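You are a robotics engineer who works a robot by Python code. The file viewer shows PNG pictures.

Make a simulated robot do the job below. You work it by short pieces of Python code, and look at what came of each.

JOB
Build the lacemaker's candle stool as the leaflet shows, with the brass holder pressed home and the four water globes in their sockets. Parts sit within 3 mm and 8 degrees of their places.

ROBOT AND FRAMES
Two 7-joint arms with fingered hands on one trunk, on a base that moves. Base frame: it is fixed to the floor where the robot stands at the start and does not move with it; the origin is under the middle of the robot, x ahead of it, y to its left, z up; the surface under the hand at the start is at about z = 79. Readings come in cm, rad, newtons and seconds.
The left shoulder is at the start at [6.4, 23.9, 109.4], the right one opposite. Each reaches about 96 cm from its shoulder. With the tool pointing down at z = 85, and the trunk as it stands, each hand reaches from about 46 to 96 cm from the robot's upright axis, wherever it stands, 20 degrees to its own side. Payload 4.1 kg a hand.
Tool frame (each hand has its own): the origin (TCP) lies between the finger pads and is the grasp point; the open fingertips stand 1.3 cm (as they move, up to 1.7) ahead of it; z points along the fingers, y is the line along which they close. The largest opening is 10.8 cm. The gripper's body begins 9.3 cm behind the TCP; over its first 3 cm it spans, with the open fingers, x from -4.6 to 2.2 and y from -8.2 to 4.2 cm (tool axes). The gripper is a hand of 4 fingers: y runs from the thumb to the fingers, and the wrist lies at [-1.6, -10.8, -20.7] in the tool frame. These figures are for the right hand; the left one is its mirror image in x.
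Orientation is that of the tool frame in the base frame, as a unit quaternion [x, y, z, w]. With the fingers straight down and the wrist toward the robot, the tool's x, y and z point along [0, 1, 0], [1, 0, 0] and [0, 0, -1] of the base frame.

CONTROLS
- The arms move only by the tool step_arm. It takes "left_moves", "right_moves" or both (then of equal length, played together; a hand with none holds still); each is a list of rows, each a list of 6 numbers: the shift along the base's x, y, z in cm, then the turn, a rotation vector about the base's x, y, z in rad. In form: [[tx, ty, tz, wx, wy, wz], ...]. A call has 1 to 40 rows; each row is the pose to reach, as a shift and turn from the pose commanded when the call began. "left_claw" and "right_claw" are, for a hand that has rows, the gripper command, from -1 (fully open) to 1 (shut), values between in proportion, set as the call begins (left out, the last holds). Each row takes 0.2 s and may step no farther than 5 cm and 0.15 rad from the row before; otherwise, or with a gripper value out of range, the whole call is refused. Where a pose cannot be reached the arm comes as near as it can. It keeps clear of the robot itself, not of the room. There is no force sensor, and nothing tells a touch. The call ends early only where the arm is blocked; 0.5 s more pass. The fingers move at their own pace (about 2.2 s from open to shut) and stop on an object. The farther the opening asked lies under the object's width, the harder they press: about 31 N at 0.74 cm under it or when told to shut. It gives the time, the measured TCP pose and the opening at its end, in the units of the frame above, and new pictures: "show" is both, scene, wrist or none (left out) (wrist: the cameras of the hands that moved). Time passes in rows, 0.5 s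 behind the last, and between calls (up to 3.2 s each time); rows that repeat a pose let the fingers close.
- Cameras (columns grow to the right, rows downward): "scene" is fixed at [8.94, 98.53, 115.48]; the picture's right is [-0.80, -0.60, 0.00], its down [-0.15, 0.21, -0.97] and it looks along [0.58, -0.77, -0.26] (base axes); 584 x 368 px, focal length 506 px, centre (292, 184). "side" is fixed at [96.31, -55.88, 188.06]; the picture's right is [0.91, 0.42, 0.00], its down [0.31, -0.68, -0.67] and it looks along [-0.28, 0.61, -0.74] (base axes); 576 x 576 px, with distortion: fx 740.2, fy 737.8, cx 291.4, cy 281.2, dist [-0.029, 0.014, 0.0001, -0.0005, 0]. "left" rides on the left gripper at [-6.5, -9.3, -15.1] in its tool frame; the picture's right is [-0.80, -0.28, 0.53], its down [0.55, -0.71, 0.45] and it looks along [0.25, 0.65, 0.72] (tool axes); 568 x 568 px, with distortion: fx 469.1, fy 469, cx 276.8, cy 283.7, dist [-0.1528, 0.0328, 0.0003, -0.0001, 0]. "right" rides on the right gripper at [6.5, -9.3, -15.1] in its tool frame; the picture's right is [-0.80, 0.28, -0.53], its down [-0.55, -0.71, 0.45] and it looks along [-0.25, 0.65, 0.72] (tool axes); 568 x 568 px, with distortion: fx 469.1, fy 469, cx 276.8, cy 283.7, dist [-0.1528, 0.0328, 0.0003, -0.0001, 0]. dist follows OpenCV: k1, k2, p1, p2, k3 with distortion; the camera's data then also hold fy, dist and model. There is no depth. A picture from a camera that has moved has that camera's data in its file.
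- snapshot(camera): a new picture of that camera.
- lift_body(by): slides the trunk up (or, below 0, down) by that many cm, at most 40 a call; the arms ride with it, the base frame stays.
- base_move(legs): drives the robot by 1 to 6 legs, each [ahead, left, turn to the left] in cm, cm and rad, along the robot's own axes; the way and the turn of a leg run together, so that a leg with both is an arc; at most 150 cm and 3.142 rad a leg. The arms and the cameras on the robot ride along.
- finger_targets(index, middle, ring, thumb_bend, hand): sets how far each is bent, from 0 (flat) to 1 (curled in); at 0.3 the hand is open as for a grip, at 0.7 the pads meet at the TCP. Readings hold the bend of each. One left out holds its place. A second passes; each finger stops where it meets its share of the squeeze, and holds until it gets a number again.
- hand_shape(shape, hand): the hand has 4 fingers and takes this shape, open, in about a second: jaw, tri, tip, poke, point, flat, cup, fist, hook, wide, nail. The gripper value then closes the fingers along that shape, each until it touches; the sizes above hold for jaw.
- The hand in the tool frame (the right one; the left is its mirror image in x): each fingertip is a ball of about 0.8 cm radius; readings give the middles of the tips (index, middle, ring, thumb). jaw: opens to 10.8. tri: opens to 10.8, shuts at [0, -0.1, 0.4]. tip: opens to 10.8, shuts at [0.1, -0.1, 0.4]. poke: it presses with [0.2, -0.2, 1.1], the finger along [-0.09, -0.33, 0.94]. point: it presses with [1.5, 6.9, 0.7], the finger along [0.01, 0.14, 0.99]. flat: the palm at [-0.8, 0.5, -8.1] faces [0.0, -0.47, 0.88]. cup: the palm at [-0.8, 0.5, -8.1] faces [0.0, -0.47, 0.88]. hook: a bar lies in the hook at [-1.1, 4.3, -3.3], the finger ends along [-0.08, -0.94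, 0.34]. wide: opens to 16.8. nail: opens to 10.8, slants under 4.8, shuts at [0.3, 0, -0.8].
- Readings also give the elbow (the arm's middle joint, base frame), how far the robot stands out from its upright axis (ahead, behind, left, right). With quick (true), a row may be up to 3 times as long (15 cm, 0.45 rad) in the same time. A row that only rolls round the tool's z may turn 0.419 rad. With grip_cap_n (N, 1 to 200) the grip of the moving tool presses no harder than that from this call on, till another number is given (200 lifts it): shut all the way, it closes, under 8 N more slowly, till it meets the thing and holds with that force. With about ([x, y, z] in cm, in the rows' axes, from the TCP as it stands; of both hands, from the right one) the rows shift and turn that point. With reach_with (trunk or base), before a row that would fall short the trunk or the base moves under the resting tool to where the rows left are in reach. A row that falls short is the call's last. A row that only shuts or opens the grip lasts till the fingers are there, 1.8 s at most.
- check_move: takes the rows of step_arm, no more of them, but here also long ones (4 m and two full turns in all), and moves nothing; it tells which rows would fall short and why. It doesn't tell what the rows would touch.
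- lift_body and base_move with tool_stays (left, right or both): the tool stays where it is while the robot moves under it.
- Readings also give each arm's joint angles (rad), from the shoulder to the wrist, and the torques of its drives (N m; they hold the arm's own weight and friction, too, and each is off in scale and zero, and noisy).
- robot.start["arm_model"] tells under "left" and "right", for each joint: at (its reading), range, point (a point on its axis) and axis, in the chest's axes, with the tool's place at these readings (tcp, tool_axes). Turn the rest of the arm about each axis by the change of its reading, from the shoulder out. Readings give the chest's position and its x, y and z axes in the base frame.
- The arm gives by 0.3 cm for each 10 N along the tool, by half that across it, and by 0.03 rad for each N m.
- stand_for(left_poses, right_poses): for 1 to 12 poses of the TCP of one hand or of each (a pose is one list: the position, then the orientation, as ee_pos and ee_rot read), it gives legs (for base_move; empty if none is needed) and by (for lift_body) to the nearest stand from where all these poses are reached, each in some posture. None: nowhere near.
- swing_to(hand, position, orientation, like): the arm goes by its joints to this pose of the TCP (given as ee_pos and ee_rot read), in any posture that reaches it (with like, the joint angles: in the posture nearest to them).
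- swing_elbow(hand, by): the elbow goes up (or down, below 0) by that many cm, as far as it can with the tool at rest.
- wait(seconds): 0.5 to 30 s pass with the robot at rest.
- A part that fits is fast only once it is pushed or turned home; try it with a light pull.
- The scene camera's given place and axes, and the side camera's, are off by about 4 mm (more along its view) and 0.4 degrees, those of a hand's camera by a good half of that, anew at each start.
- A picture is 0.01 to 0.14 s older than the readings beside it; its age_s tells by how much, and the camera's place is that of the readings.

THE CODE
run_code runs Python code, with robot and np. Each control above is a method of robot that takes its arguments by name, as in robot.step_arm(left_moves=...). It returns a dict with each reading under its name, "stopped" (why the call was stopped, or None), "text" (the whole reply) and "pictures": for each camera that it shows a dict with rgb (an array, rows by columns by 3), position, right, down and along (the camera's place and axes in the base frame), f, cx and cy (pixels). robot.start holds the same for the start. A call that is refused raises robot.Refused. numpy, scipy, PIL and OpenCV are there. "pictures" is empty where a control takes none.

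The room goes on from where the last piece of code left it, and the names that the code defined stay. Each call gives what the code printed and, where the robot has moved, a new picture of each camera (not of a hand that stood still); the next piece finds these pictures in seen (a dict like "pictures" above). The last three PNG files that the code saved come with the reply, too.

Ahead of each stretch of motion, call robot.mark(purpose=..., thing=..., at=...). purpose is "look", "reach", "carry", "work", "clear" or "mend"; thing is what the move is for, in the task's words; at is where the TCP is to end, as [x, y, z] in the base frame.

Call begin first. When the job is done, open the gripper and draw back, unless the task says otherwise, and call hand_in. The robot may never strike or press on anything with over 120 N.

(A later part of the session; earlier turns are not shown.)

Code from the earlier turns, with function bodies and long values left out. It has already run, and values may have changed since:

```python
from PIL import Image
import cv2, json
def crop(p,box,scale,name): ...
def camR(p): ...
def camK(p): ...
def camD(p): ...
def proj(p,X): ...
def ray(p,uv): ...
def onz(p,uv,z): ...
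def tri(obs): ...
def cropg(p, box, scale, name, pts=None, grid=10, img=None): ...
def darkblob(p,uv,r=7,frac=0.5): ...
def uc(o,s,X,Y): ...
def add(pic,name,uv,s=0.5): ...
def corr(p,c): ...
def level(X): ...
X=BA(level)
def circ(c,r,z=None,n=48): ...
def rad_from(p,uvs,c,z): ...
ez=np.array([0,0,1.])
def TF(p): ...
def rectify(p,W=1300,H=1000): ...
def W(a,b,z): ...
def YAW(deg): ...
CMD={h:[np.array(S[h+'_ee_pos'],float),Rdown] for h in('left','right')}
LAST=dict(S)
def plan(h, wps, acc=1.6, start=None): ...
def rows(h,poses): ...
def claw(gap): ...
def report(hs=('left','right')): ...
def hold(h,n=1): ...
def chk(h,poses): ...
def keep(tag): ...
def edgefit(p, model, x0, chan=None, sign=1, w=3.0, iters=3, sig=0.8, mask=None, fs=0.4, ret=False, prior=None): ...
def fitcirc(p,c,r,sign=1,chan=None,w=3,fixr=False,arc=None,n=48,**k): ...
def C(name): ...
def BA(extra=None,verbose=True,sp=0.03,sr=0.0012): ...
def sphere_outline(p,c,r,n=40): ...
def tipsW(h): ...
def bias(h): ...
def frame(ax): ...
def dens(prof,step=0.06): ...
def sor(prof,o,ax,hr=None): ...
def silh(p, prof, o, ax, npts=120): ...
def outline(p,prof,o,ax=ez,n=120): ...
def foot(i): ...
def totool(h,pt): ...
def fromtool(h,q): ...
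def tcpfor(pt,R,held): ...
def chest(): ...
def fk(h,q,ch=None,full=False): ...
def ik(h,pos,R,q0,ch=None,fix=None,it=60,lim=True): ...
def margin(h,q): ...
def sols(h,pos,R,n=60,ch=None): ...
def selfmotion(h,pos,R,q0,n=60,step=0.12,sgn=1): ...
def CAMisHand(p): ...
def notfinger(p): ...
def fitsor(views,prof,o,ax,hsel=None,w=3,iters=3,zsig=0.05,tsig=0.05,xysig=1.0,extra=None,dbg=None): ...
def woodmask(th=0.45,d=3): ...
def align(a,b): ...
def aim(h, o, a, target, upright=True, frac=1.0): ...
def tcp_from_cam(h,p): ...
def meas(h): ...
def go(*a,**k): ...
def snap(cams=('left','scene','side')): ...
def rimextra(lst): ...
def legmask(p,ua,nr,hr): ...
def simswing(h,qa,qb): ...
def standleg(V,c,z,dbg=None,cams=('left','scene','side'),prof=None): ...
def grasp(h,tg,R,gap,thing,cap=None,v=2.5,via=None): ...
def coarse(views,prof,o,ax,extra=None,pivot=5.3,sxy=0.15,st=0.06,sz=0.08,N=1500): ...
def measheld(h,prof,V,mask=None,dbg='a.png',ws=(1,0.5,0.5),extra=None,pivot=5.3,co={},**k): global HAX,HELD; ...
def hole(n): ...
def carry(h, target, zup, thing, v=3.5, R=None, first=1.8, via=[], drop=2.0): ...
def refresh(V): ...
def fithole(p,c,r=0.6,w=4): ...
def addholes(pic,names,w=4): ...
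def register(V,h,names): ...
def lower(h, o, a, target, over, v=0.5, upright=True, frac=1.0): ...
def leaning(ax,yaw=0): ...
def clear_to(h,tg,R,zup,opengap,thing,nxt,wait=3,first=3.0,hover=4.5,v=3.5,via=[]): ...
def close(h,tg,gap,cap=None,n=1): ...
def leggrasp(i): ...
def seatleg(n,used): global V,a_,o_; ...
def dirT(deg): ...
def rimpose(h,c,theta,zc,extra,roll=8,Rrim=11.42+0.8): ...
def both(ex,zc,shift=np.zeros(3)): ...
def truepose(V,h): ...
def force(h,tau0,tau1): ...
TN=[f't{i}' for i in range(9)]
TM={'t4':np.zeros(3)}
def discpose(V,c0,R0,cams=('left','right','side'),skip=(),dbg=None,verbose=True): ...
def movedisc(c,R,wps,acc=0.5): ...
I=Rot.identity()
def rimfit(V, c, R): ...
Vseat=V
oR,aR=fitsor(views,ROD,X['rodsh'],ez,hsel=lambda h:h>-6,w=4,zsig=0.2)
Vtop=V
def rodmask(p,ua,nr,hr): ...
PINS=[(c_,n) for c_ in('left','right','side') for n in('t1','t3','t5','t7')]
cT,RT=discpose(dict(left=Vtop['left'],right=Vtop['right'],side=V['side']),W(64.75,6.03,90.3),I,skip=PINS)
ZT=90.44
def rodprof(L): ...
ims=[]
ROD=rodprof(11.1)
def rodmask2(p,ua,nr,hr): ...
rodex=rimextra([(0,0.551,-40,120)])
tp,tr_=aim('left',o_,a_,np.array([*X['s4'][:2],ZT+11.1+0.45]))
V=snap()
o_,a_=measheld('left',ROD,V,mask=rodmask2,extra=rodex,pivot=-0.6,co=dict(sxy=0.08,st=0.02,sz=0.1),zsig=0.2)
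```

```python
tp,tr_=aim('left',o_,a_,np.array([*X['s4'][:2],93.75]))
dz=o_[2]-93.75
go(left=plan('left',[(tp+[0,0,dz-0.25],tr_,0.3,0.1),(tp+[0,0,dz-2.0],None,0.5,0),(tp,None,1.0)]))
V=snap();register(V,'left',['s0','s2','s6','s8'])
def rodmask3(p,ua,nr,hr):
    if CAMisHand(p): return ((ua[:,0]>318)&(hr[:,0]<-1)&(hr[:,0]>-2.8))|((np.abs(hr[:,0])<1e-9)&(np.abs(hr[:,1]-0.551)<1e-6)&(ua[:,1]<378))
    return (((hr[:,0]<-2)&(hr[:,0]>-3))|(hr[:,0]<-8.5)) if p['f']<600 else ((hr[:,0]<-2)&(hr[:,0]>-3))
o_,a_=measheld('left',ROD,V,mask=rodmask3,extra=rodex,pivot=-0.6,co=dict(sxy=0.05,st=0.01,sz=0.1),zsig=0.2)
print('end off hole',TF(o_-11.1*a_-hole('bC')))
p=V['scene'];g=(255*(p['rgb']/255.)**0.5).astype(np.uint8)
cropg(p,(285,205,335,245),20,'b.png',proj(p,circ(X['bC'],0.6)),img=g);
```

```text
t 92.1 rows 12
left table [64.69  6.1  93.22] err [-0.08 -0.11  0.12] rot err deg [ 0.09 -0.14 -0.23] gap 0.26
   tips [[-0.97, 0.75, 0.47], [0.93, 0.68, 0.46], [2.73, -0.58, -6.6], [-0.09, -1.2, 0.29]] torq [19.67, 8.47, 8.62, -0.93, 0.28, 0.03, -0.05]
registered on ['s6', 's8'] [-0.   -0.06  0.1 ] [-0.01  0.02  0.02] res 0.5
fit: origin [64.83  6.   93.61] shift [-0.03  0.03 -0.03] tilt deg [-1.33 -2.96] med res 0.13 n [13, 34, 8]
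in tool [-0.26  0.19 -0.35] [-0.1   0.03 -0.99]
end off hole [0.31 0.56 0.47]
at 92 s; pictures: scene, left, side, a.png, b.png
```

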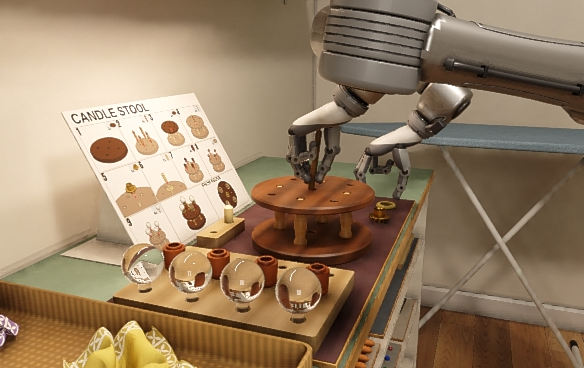

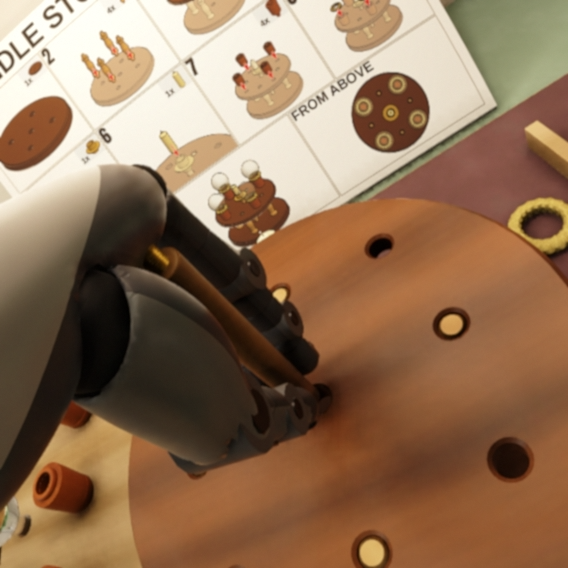

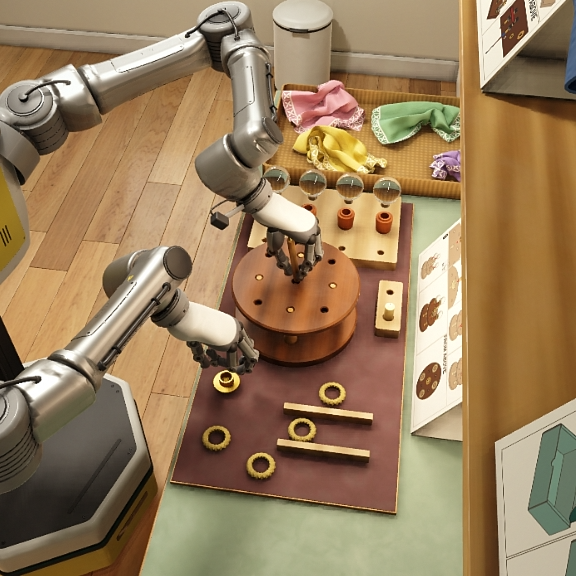

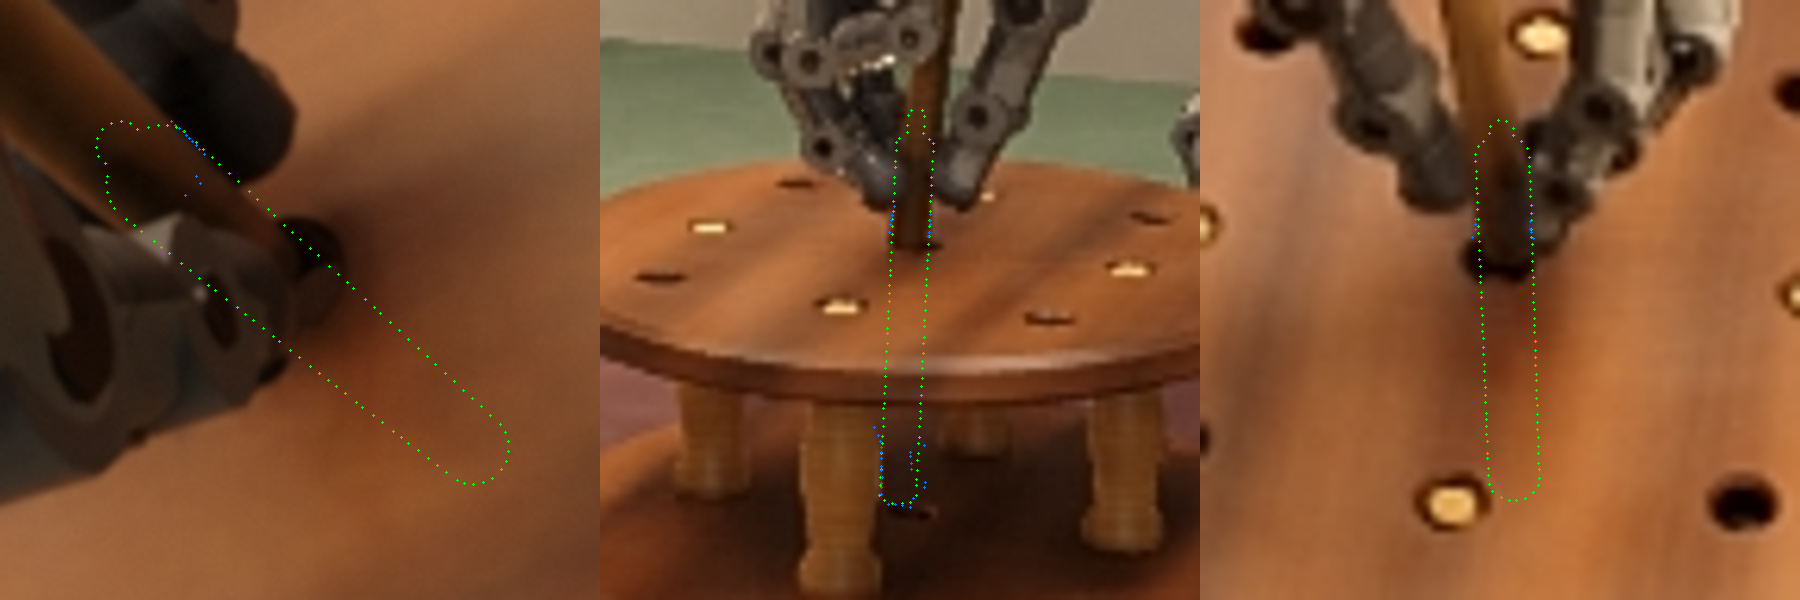

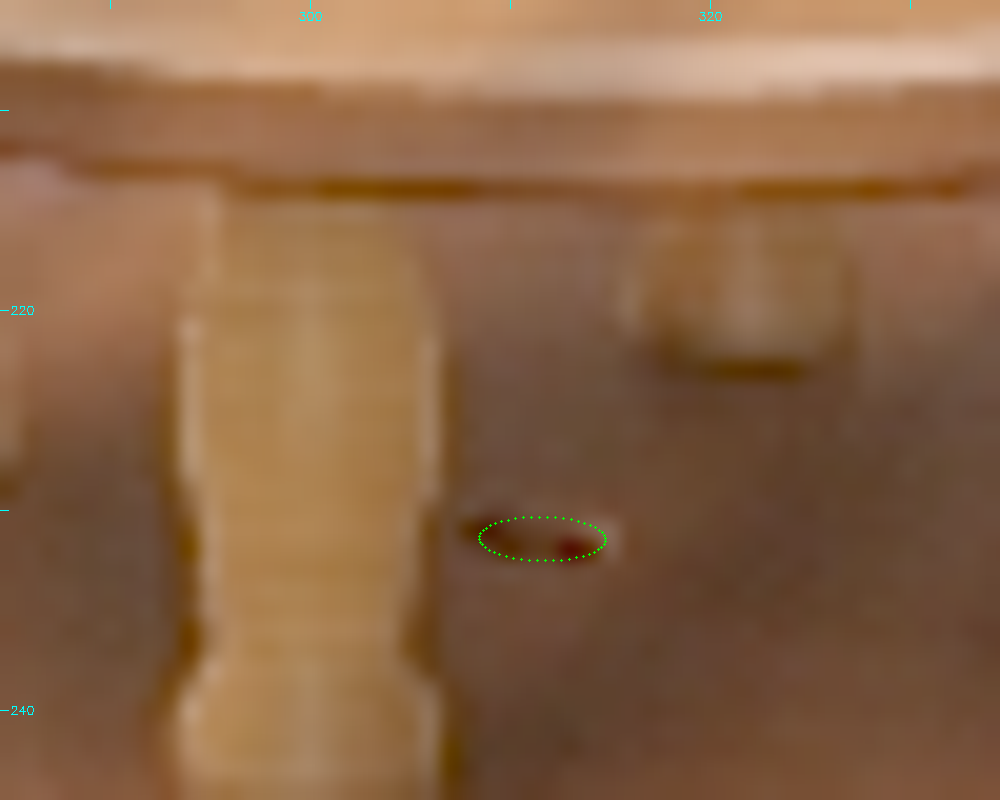

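```python
robot.mark(purpose='mend',thing='centre rod',at=[float(x) for x in CMD['left'][0]])
ims=[cropg(V['left'],(130,230,370,450),3.6,None),cropg(V['scene'],(280,115,350,200),9.3,None,img=(255*(V['scene']['rgb']/255.)**0.7).astype(np.uint8))]
hh=min(i.shape[0] for i in ims);Image.fromarray(np.hstack([i[:hh] for i in ims])).save('a.png')
cropg(V['side'],(265,220,330,295),12,'b.png',img=(255*(V['side']['rgb']/255.)**0.7).astype(np.uint8));
print(LAST['left_joint torques']);rimfit(V,W(64.75,6.03,90.33),I);
```

```text
[19.67, 8.47, 8.62, -0.93, 0.28, 0.03, -0.05]
fit: origin [64.73  6.07 90.34] shift [-0.02  0.04  0.01] tilt deg [-0.05 -0.01] med res 0.23 n [66, 60]
at 92 s; pictures: b.png, a.png
```

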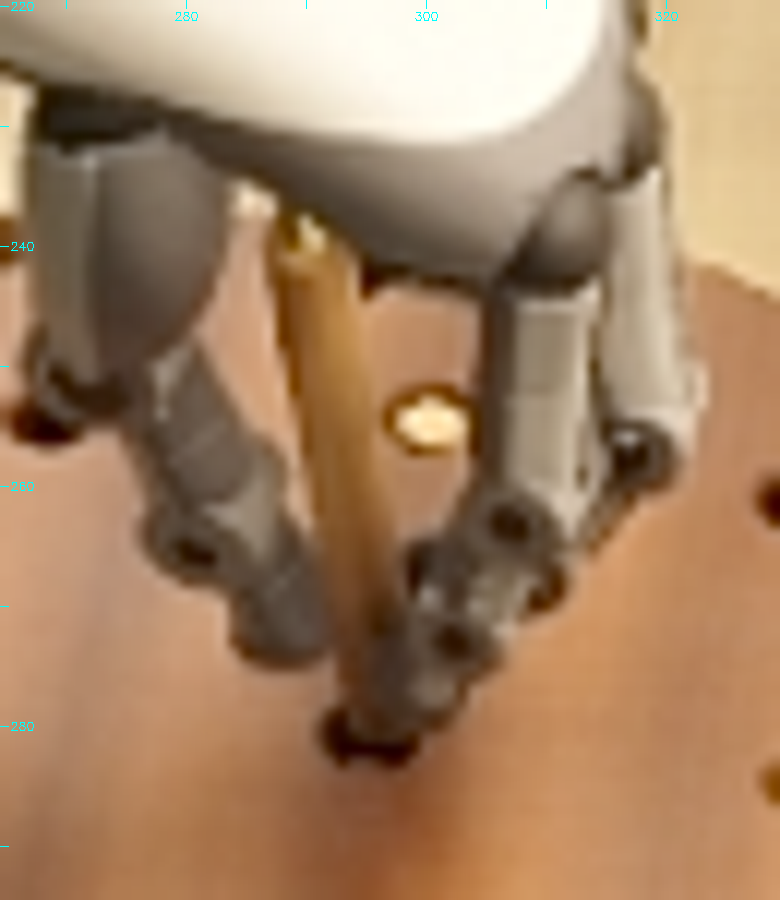

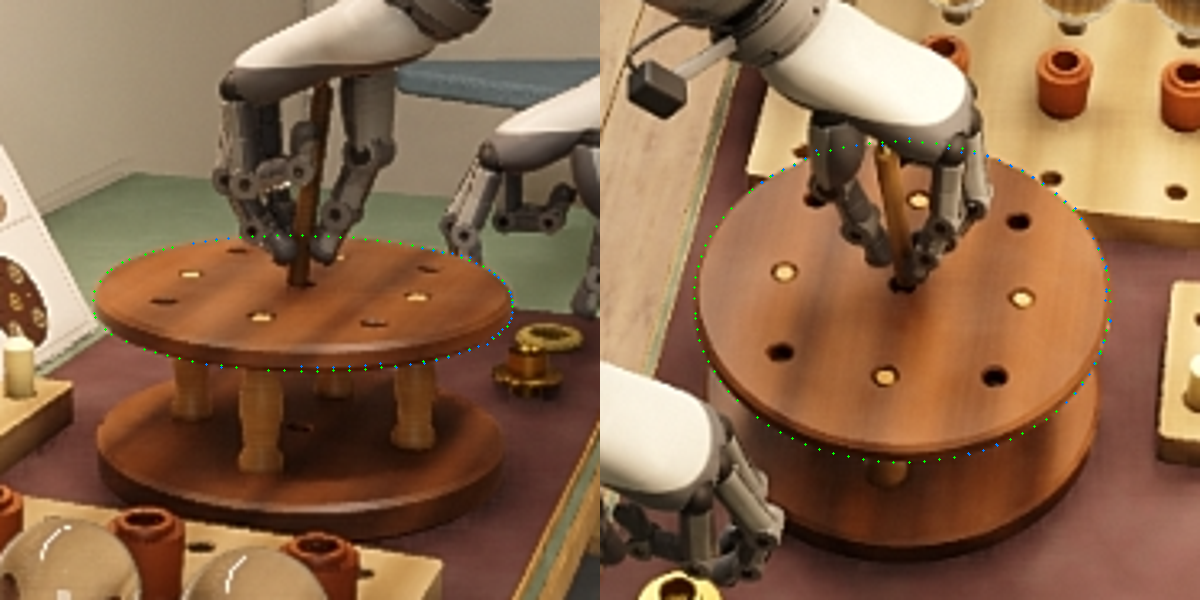

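```python
top,res=tri([(V['left'],np.array([168.,264.])),(V['side'],np.array([290.,239.5]))]);print(TF(top),res)
bot=X['s4']+W(0.25,0.2,0.05);a0=(top-bot)/np.linalg.norm(top-bot);print(np.linalg.norm(top-bot))
def rodmask4(p,ua,nr,hr):
    if CAMisHand(p): return ((hr[:,0]>-10.8)&(hr[:,0]<0.01)&(nr[:,1]<0))|((hr[:,0]<-6.5)&(hr[:,0]>-8))|((np.abs(hr[:,0])<1e-9)&(np.abs(hr[:,1]-0.551)<1e-6))
    return ((hr[:,0]>-3)|(hr[:,0]<-10)|((hr[:,0]<-5.5)&(hr[:,0]>-7.5))) if p['f']<600 else ((hr[:,0]>-7)&(hr[:,0]<0))
HELD=totool('left',bot+11.1*a0);HAX=meas('left')[1].inv().apply(a0)
o_,a_=measheld('left',ROD,V,mask=rodmask4,extra=rodex,pivot=-8,co=dict(sxy=0.1,st=0.015,sz=0.15),zsig=0.3)
print('end off hole',TF(o_-11.1*a_-X['s4']))
ims=[cropg(V['left'],(130,230,370,450),3.6,None,outline(V['left'],ROD,o_,a_,150)),cropg(V['scene'],(280,115,350,200),9.3,None,outline(V['scene'],ROD,o_,a_,80),img=(255*(V['scene']['rgb']/255.)**0.7).astype(np.uint8))]
hh=min(i.shape[0] for i in ims);Image.fromarray(np.hstack([i[:hh] for i in ims])).save('b.png')
```

```text
[ 63.91   5.04 101.43] [-0.14 -0.01 -0.21  0.86]
11.141643222045214
fit: origin [ 63.89   5.15 101.55] shift [-0.06 -0.01  0.04] tilt deg [-5.33 -5.64] med res 0.13 n [78, 70, 68]
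in tool [-1.51 -0.31 -8.28] [-0.15 -0.04 -0.99]
end off hole [0.16 0.26 0.2 ]
at 92 s; pictures: a.png, b.png
```

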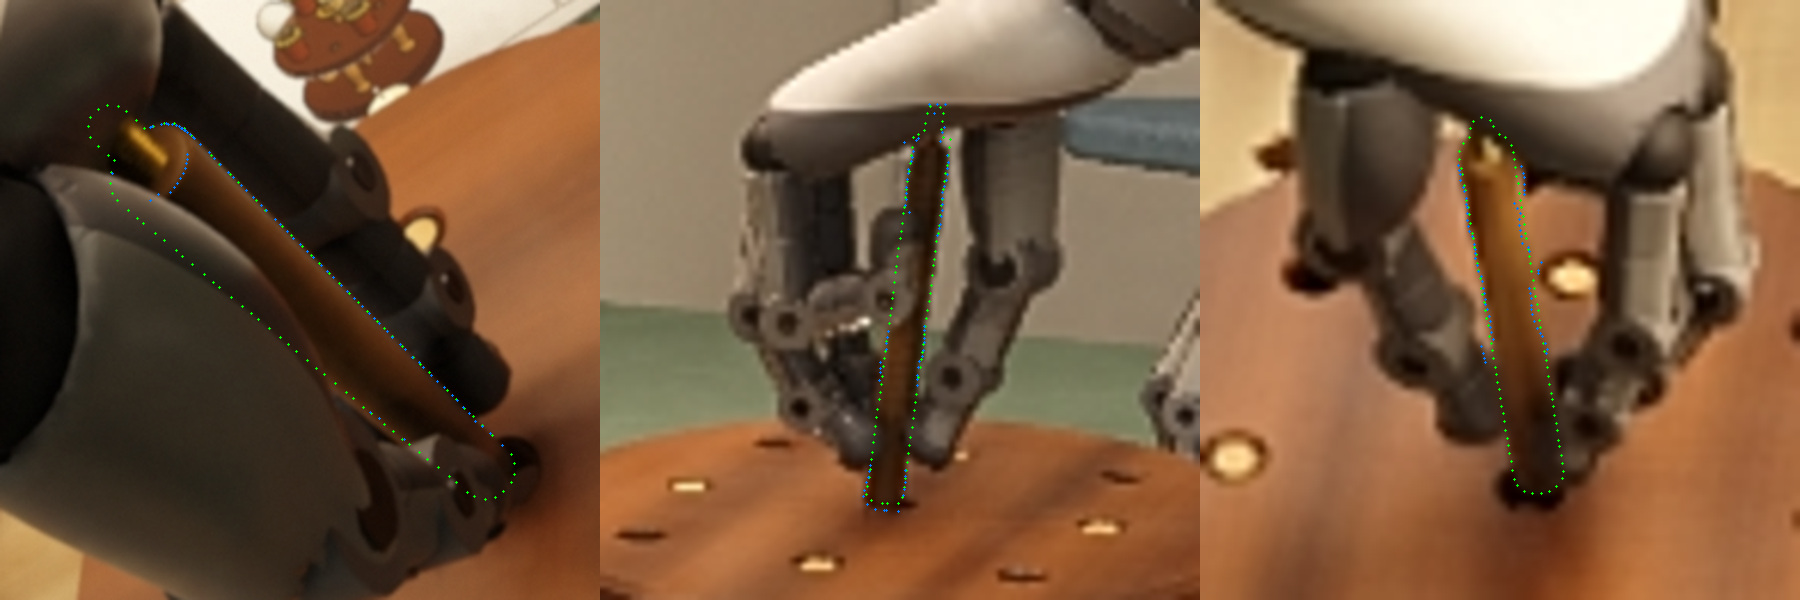

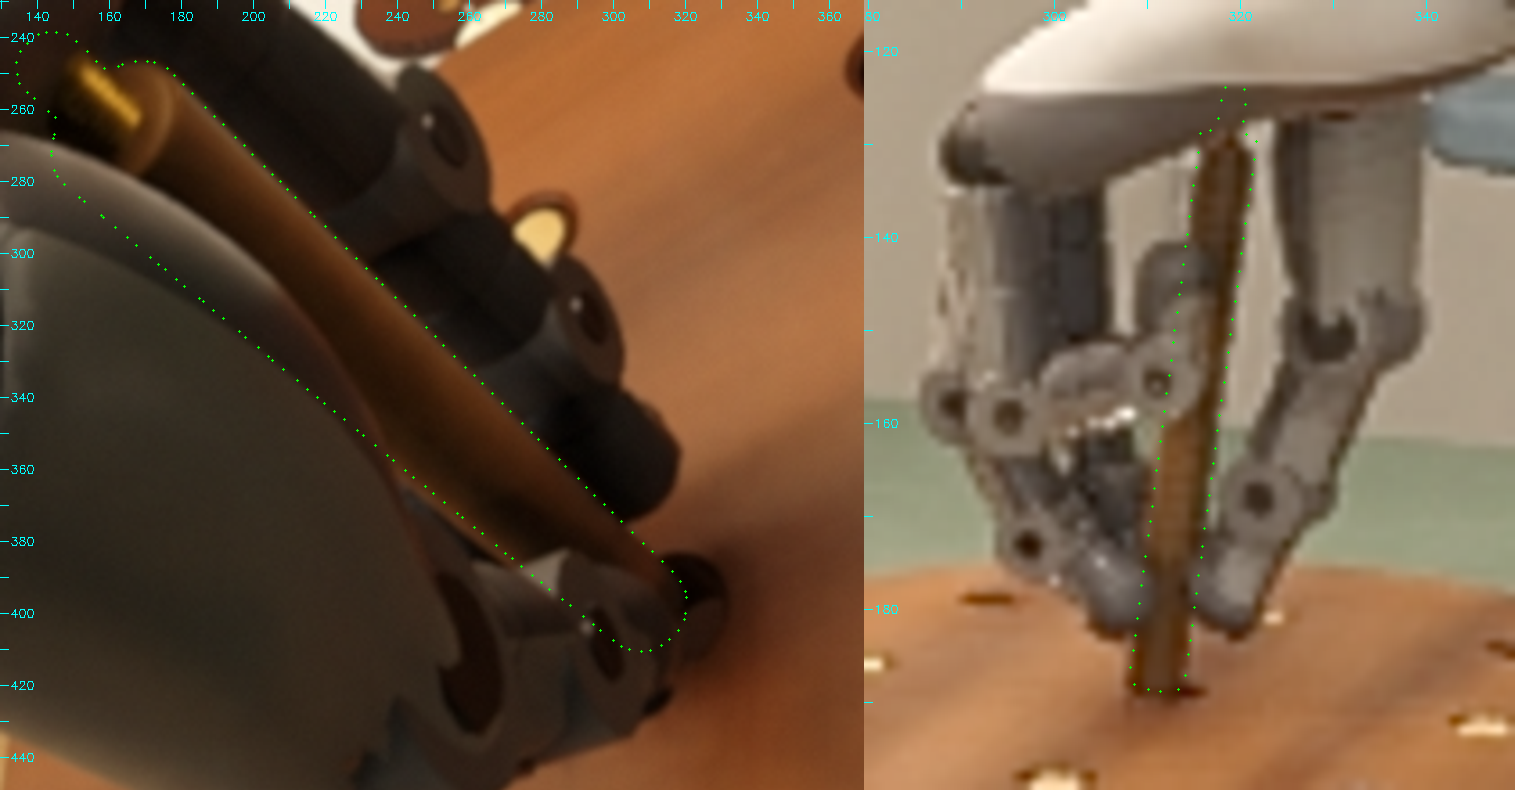

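```python
cH,rH,_=fitcirc(V['side'],[*oR[:2],82.15],0.68,w=2);print(TF(cH),rH,TF(oR-9.1*aR))
BLK=W(81.97,13.19,82.22)
p0,r0=CMD['left']
Rn=align(a_,ez)*r0
Rn=align(Rn.apply(HAX),ez)*Rn
tp=BLK+[0,0,11.1+0.7]-Rn.apply(HELD)
robot.mark(purpose='mend',thing='centre rod',at=[float(x) for x in tp-[0,0,1.8]])
print(TF(tp))
go(left=plan('left',[(p0+[0,0,1.6],r0,1.0,0.8),(np.array([tp[0],tp[1],p0[2]+1.6]),Rn,2.5,2.5),(tp,None,1.6)]))
V=snap()
o_,a_=measheld('left',ROD,V,mask=rodmask4,extra=rodex,pivot=-8.8,co=dict(sxy=0.1,st=0.04,sz=0.15),zsig=0.3)
print('end off hole',TF(o_-11.1*a_-BLK))
```

```text
[81.94 13.18 82.15] 0.6124363880179182 [81.94 13.19 82.22]
[81.96 13.45 85.6 ]
t 95.6 rows 15
left table [81.82 13.35 85.67] err [-0.15 -0.11  0.07] rot err deg [ 0.09  0.02 -0.17] gap 0.34
   tips [[-1.0, 0.92, 0.49], [0.91, 0.59, 0.43], [2.78, -0.59, -6.72], [0.03, -1.14, 0.23]] torq [24.33, 12.61, 9.96, -0.12, 0.67, -0.58, -0.05]
fit: origin [81.98 13.08 93.9 ] shift [ 0.1   0.07 -0.11] tilt deg [ 0.12 -0.29] med res 0.14 n [85, 72, 54]
in tool [-1.54 -0.28 -8.25] [-0.15 -0.04 -0.99]
end off hole [-0.01 -0.05  0.58]
at 96 s; pictures: scene, left, side, a.png
```

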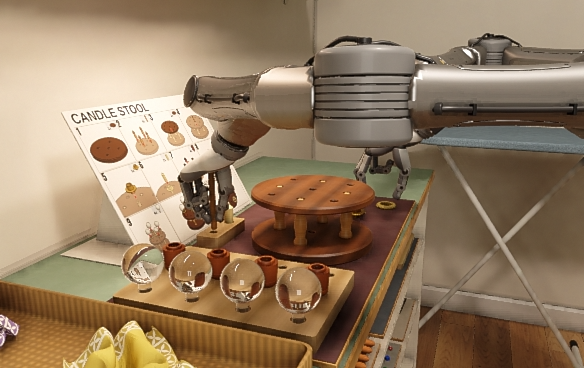

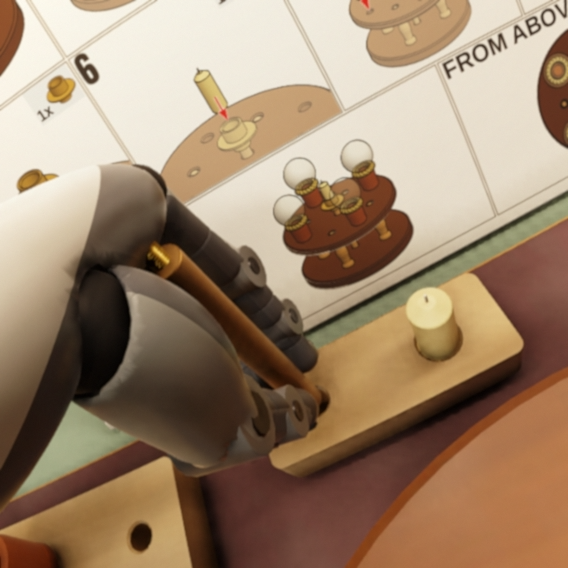

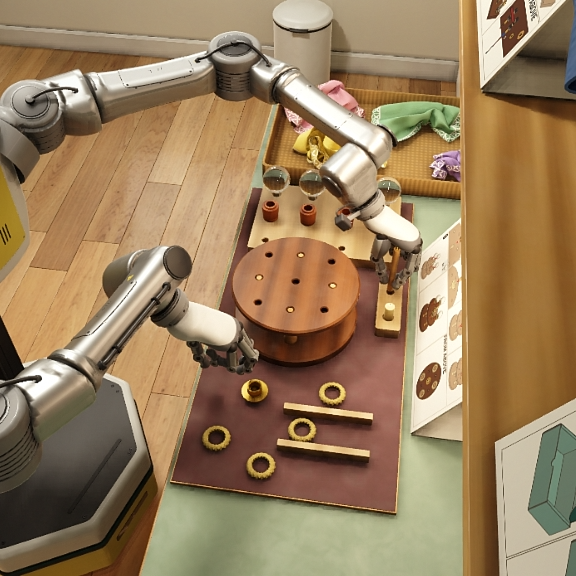

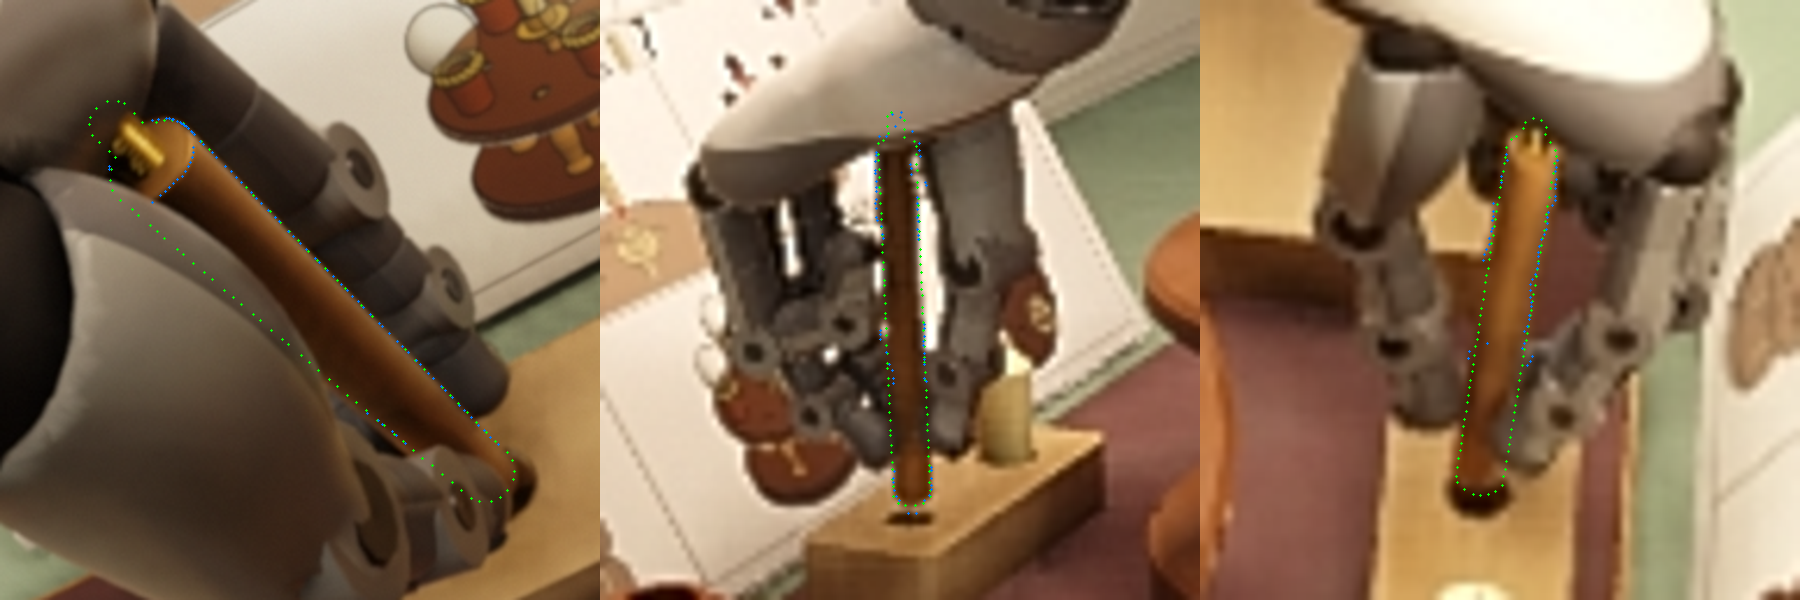

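```python
print(LAST['text'])
Vr=snap(('right','scene','side'));report(['right'])
Image.fromarray(Vr['right']['rgb']).save('a.png')
a_1=cropg(C('side'+str(int(V['tag'])-1)),(180,310,310,440),6,None);a_2=cropg(Vr['side'],(180,310,310,440),6,None)
Image.fromarray(np.hstack([a_1,a_2])).save('b.png')
cropg(Vr['scene'],(330,140,430,240),8,'c.png');
```

```text
t: 95.6
left_ee_pos: [74.69, 35.97, 85.67]
left_ee_rot: [0.595, 0.8, -0.059, 0.048]
left_finger_gap: 0.34
left_shape: tri
left_bend: [0.68, 0.71, 1.0, 0.67]
left_fingertips: [[-1.0, 0.92, 0.49], [0.91, 0.59, 0.43], [2.78, -0.59, -6.72], [0.03, -1.14, 0.23]]
left_joint angles: [1.215, 1.192, -1.196, 1.332, -1.868, 0.946, -2.293]
left_joint torques: [24.33, 12.61, 9.96, -0.12, 0.67, -0.58, -0.05]
left_elbow: [34.02, 52.56, 111.3]
right_ee_pos: [55.58, 5.38, 86.49]
right_ee_rot: [0.599, 0.8, 0.013, 0.026]
right_finger_gap: 4.43
right_shape: tri
right_bend: [0.53, 0.53, 0.95, 0.54]
right_fingertips: [[0.86, 3.07, 0.53], [-0.89, 3.03, 0.44], [-2.71, -0.69, -5.97], [-0.28, -3.13, 0.35]]
right_joint angles: [1.55, 0.607, -1.346, 1.895, -2.224, 1.356, -1.737]
right_joint torques: [23.91, 9.23, 9.1, -0.66, -0.23, -0.19, 0.06]
right_elbow: [46.65, -31.75, 113.69]
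left joints allow a turn about the tool's z of: [0.349, -1.92]
trunk travel left (down, up): [-59.7, 34.3]
robot x, y, heading: [-0.16, -0.09, 0.001]
stands out: [79.6, 28.9, 59.8, 37.3]
chest position: [0.38, 0.1, 109.29]
chest axes: [[1.0, 0.0, -0.0047], [0.0, 1.0, -0.0015], [0.0047, 0.0015, 1.0]]
right table [ 54.93 -10.56  86.59] err [-0.17  0.14  0.09] rot err deg [ 0.07  0.07 -0.07] gap 4.43
   tips [[0.86, 3.07, 0.53], [-0.89, 3.03, 0.44], [-2.71, -0.69, -5.97], [-0.28, -3.13, 0.35]] torq [23.91, 9.23, 9.1, -0.66, -0.23, -0.19, 0.06]
at 96 s; pictures: a.png, b.png, c.png
```

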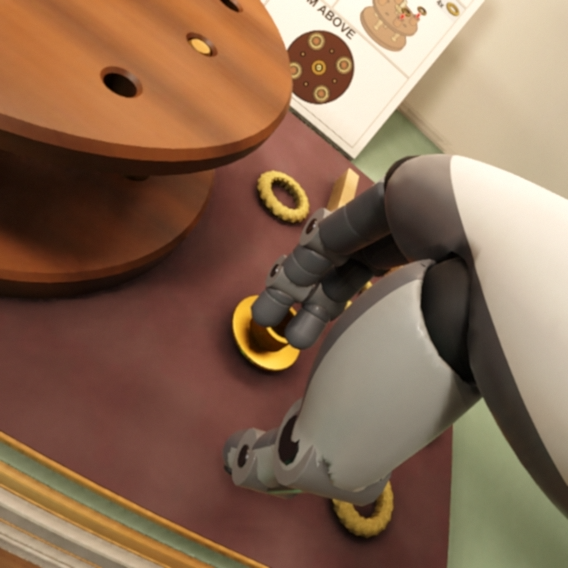

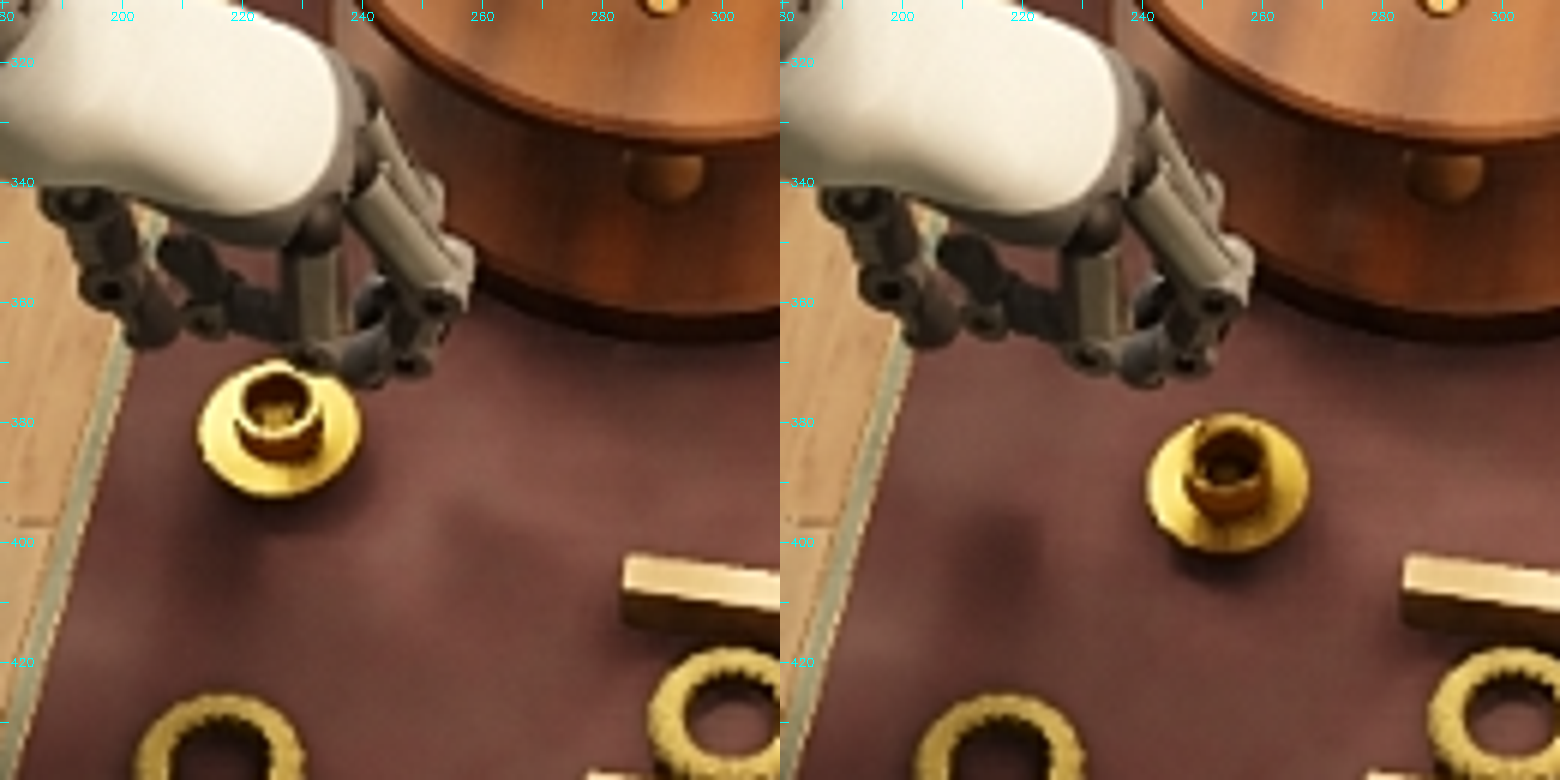

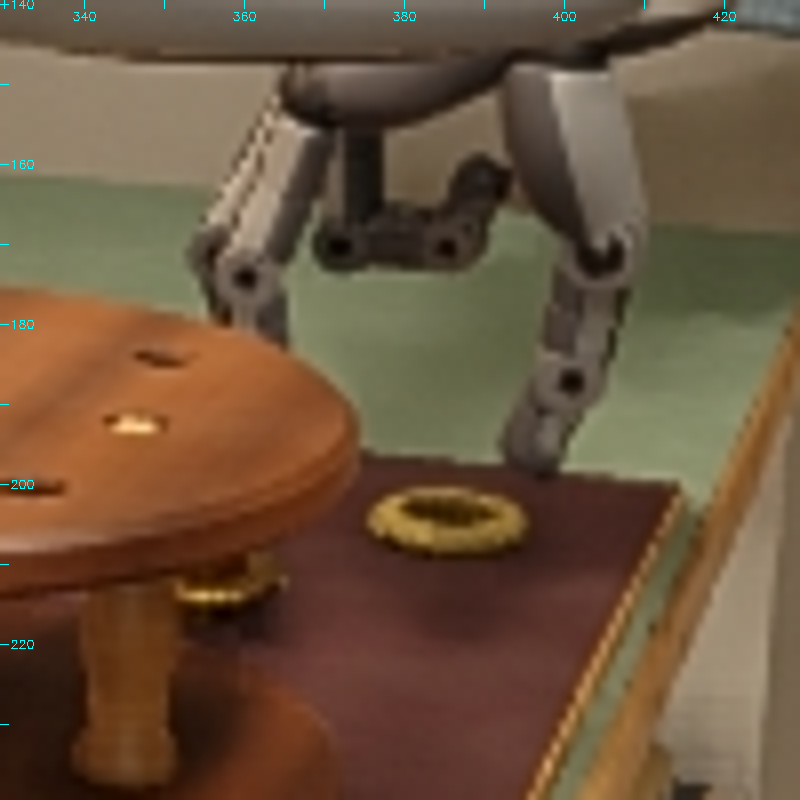

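```python
p0,r0=CMD['left']
go(left=plan('left',[(p0+W(0,0.04,-1.65),r0,0.4)]))
V=snap()
o_,a_=measheld('left',ROD,V,mask=lambda p,u,n,hr:rodmask4(p,u,n,hr)&(hr[:,0]>-9.7),extra=rodex,pivot=-8.8,co=dict(sxy=0.08,st=0.02,sz=0.3),zsig=0.3)
print('end off hole',TF(o_-11.1*a_-BLK))
```

```text
t 97.3 rows 5
left table [81.96 13.43 83.95] err [-0.01 -0.06  0.  ] rot err deg [ 0.16 -0.07 -0.17] gap 0.4
   tips [[-1.04, 0.78, 0.56], [0.91, 0.59, 0.43], [2.75, -0.69, -6.2], [-0.05, -1.26, 0.27]] torq [24.66, 12.81, 9.92, -0.16, 0.72, -0.63, -0.06]
fit: origin [81.75 13.56 92.21] shift [-0.13 -0.02  0.12] tilt deg [-0.99  2.26] med res 0.16 n [73, 59, 46]
in tool [-1.16 -0.58 -8.21] [-0.11 -0.06 -0.99]
end off hole [-0.02 -0.07 -1.1 ]
at 97 s; pictures: scene, left, side, a.png
```

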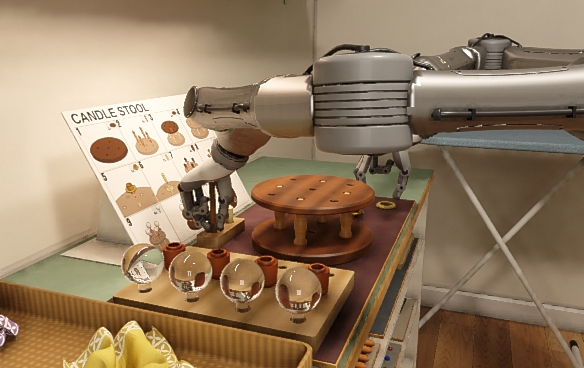

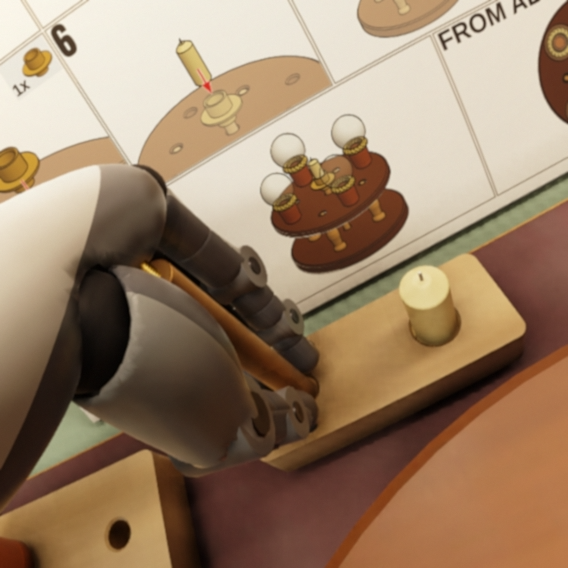

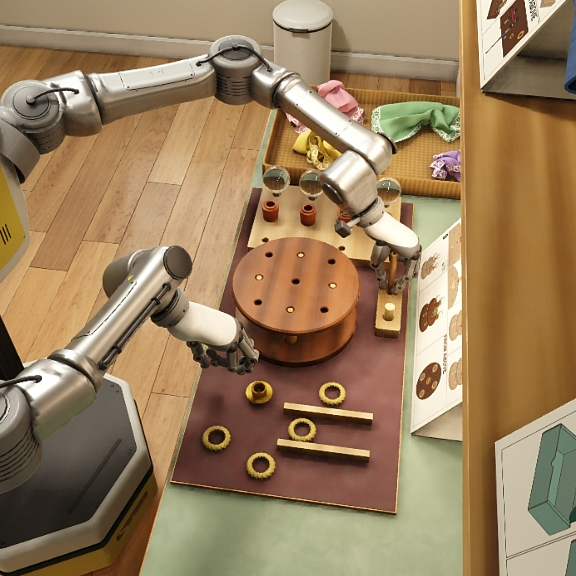

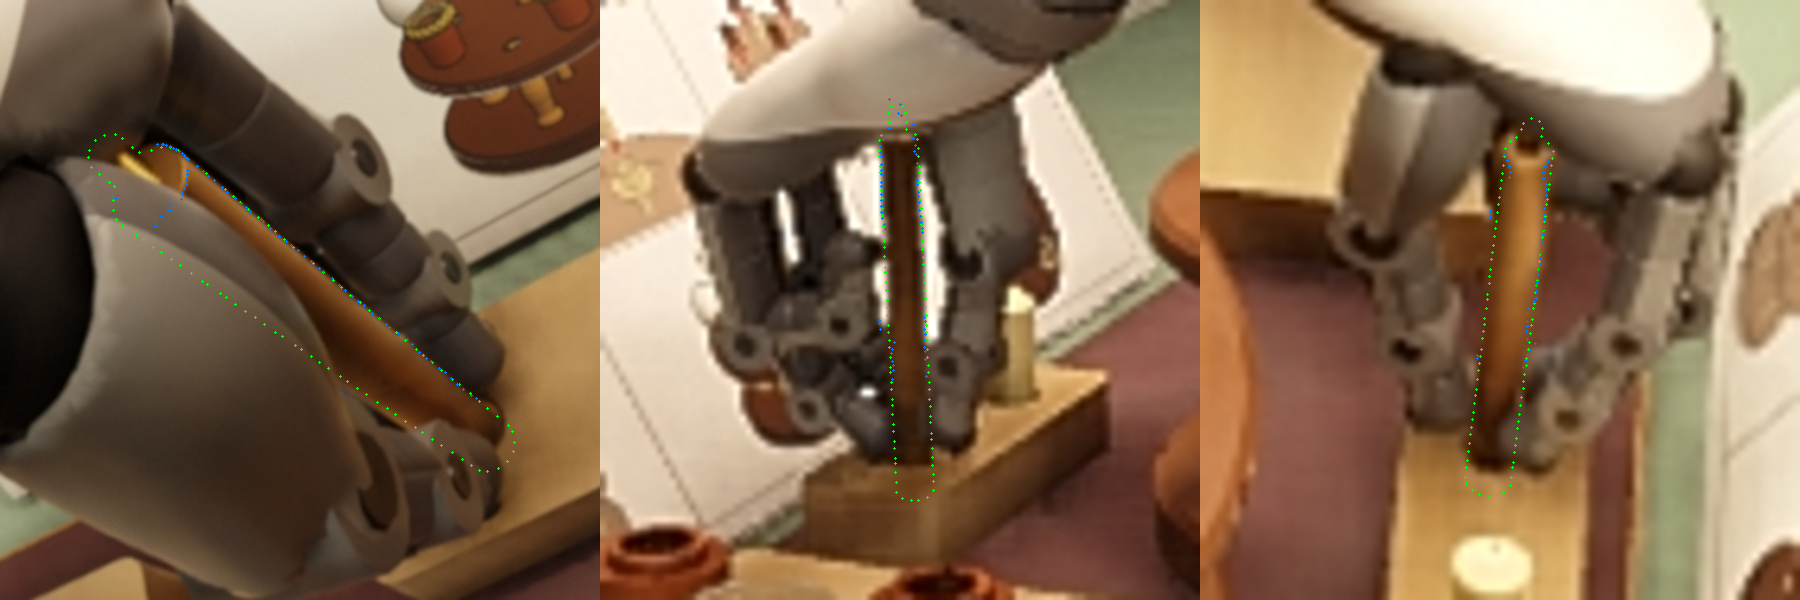

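```python
p0,r0=CMD['left'];Rr=leaning([0.0,0.04,-1])
robot.mark(purpose='mend',thing='centre rod',at=[float(x) for x in oR-[0,0,0.3]])
go(left=hold('left',3)+plan('left',[(p0+[0,0,3],r0,1.2,0),(W(81.9,13.2,94.6),Rr,2.0)]),lgap=3.4,quiet=True)
r=robot.hand_shape(shape='tip',hand='left');LAST.update(r);print(r['left_fingertips'])
V=snap()
def rodmask5(p,ua,nr,hr): return hr[:,0]>-8.6 if p['f']<600 else (hr[:,0]>-8.6)&(hr[:,0]<-3)
views=[(V['left'],rodmask5,1),(V['scene'],rodmask5,0.5),(V['side'],rodmask5,0.5)]
o,a=coarse(views,ROD,oR,ez,rodex,pivot=-10,sxy=0.04,st=0.04,sz=0.08)
o,a=fitsor(views,ROD,o,a,w=2,zsig=0.2,extra=rodex,dbg='a.png')
```

```text
[[-0.06, 6.05, 0.25], [1.02, -0.39, -4.86], [2.75, -0.66, -5.94], [0.75, -6.09, 0.15]]
fit: origin [82.   13.11 91.3 ] shift [-0.03 -0.03  0.09] tilt deg [-0.04 -0.28] med res 0.16 n [123, 108, 58]
at 102 s; pictures: scene, left, side, a.png
```

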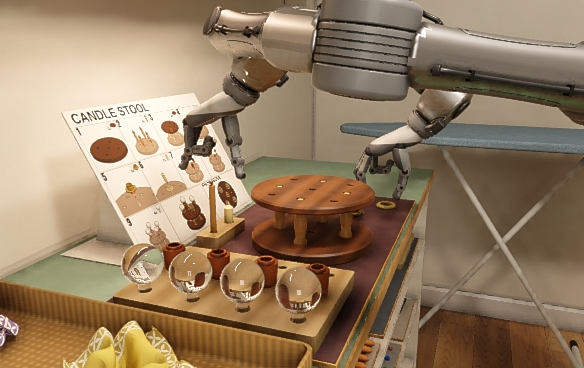

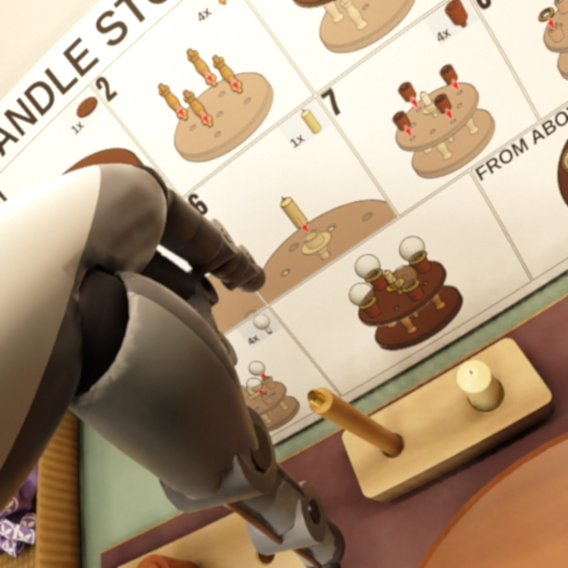

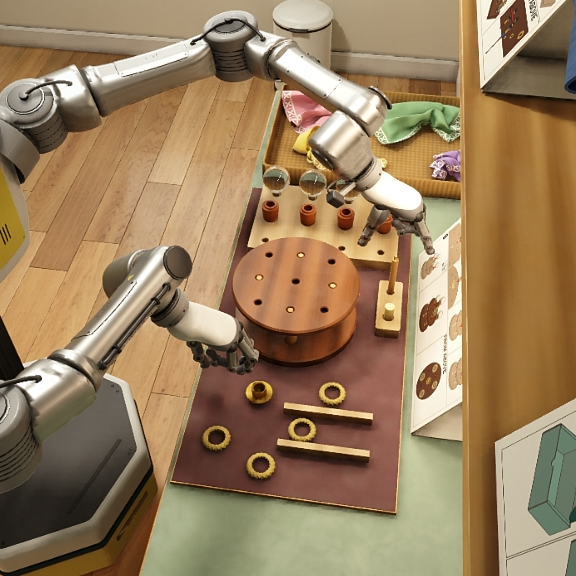

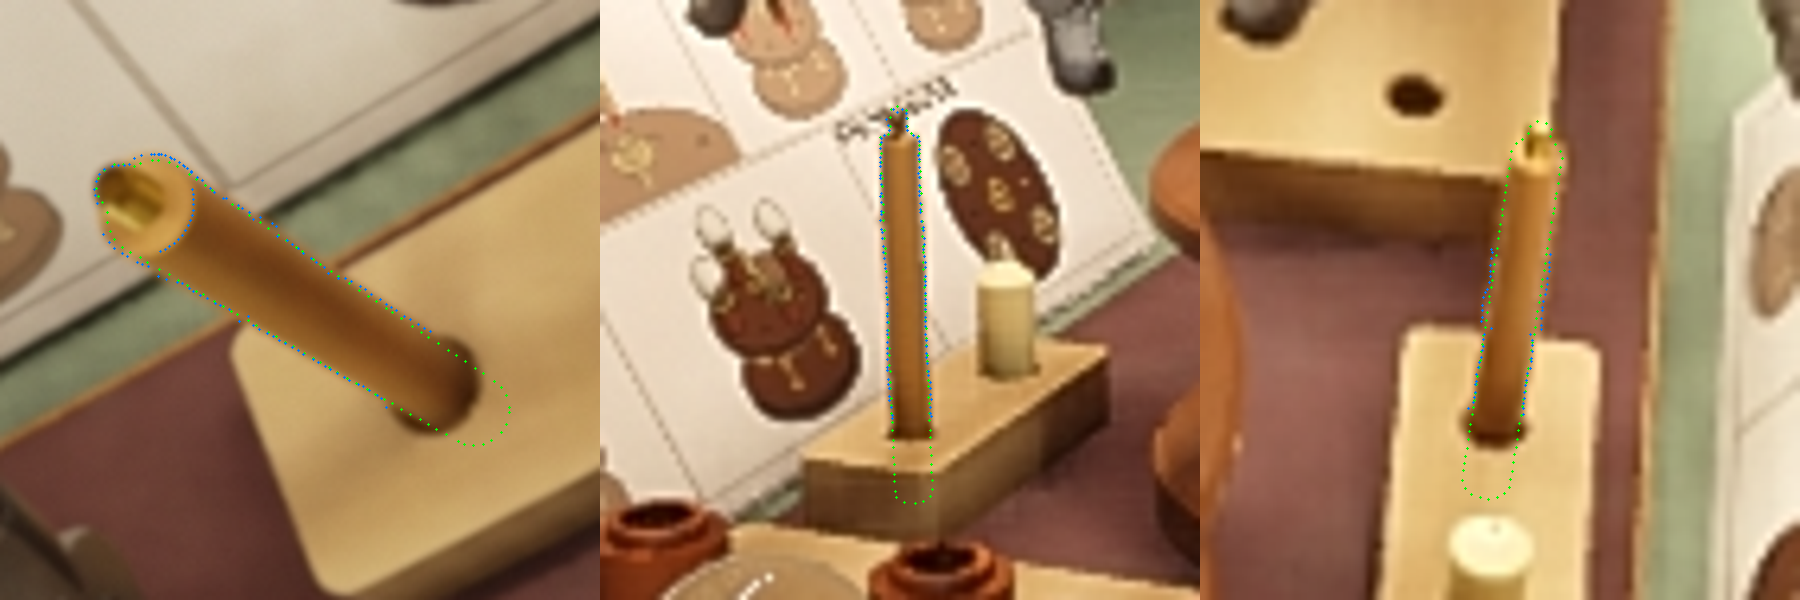

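```python
oR=o.copy();tgR=oR+[0,0,-0.65]-Rr.apply([-0.07,0.0,0.35])
go(left=plan('left',[(tgR+W(0.05,0.05,0),Rr,0.6)]),lgap=3.0)
V=snap()
o,a=fitsor([(V['left'],lambda p,ua,nr,hr:(ua[:,0]>322)|(hr[:,0]>-0.3),1),(V['scene'],lambda p,ua,nr,hr:hr[:,0]<-2,0.1)],ROD,oR,ez,hsel=lambda h:h>-8.5,w=5,zsig=0.03,tsig=0.002,extra=rodex,dbg='a.png')
q=totool('left',o-[0,0,0.65]);print('rod in tool',q)
err=q-np.array([-0.07,0,0.35]);err[2]=0
p0,r0=CMD['left'];corr_=r0.apply(err) if np.linalg.norm(err)>0.1 else np.zeros(3)
go(left=[(p0+corr_,r0)],lgap=0,cap=14)
V=snap();HELD=totool('left',o);HAX=meas('left')[1].inv().apply(ez)
o_,a_=measheld('left',ROD,V,mask=lambda p,u,n,hr:rodmask2(p,u,n,hr)&(hr[:,0]>-8.5),extra=rodex,pivot=-9,co=dict(sxy=0.05,st=0.02,sz=0.03),zsig=0.05,dbg='b.png')
```

```text
t 104.0 rows 7
left table [81.94 13.12 91.  ] err [-0.1  -0.11 -0.  ] rot err deg [ 0.06 -0.09  0.06] gap 3.04
   tips [[-0.14, 1.91, 0.37], [0.9, -0.37, -5.11], [2.74, -0.72, -5.99], [0.12, -2.33, 0.31]] torq [24.25, 9.8, 9.56, -0.58, 0.4, -0.53, -0.03]
fit: origin [82.09 12.99 91.31] shift [ 0.09 -0.13  0.01] tilt deg [0.93 0.  ] med res 0.09 n [82, 70]
rod in tool [-0.1   0.05  0.54]
t 105.7 rows 1
left table [81.91 13.23 90.98] err [-0.13 -0.01 -0.02] rot err deg [ 0.06 -0.09  0.06] gap 0.99
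   tips [[-0.19, 1.03, 0.37], [0.9, -0.38, -5.68], [2.8, -0.72, -6.49], [0.03, -1.3, 0.23]] torq [24.37, 10.51, 10.04, -0.54, 0.43, -0.48, -0.05]
fit: origin [81.92 13.07 91.3 ] shift [ 0.01 -0.    0.  ] tilt deg [ 0.09 -0.77] med res 0.1 n [53, 68, 46]
in tool [-0.09 -0.05 -0.27] [-0.01  0.04 -1.  ]
at 106 s; pictures: scene, left, side, a.png, b.png
```

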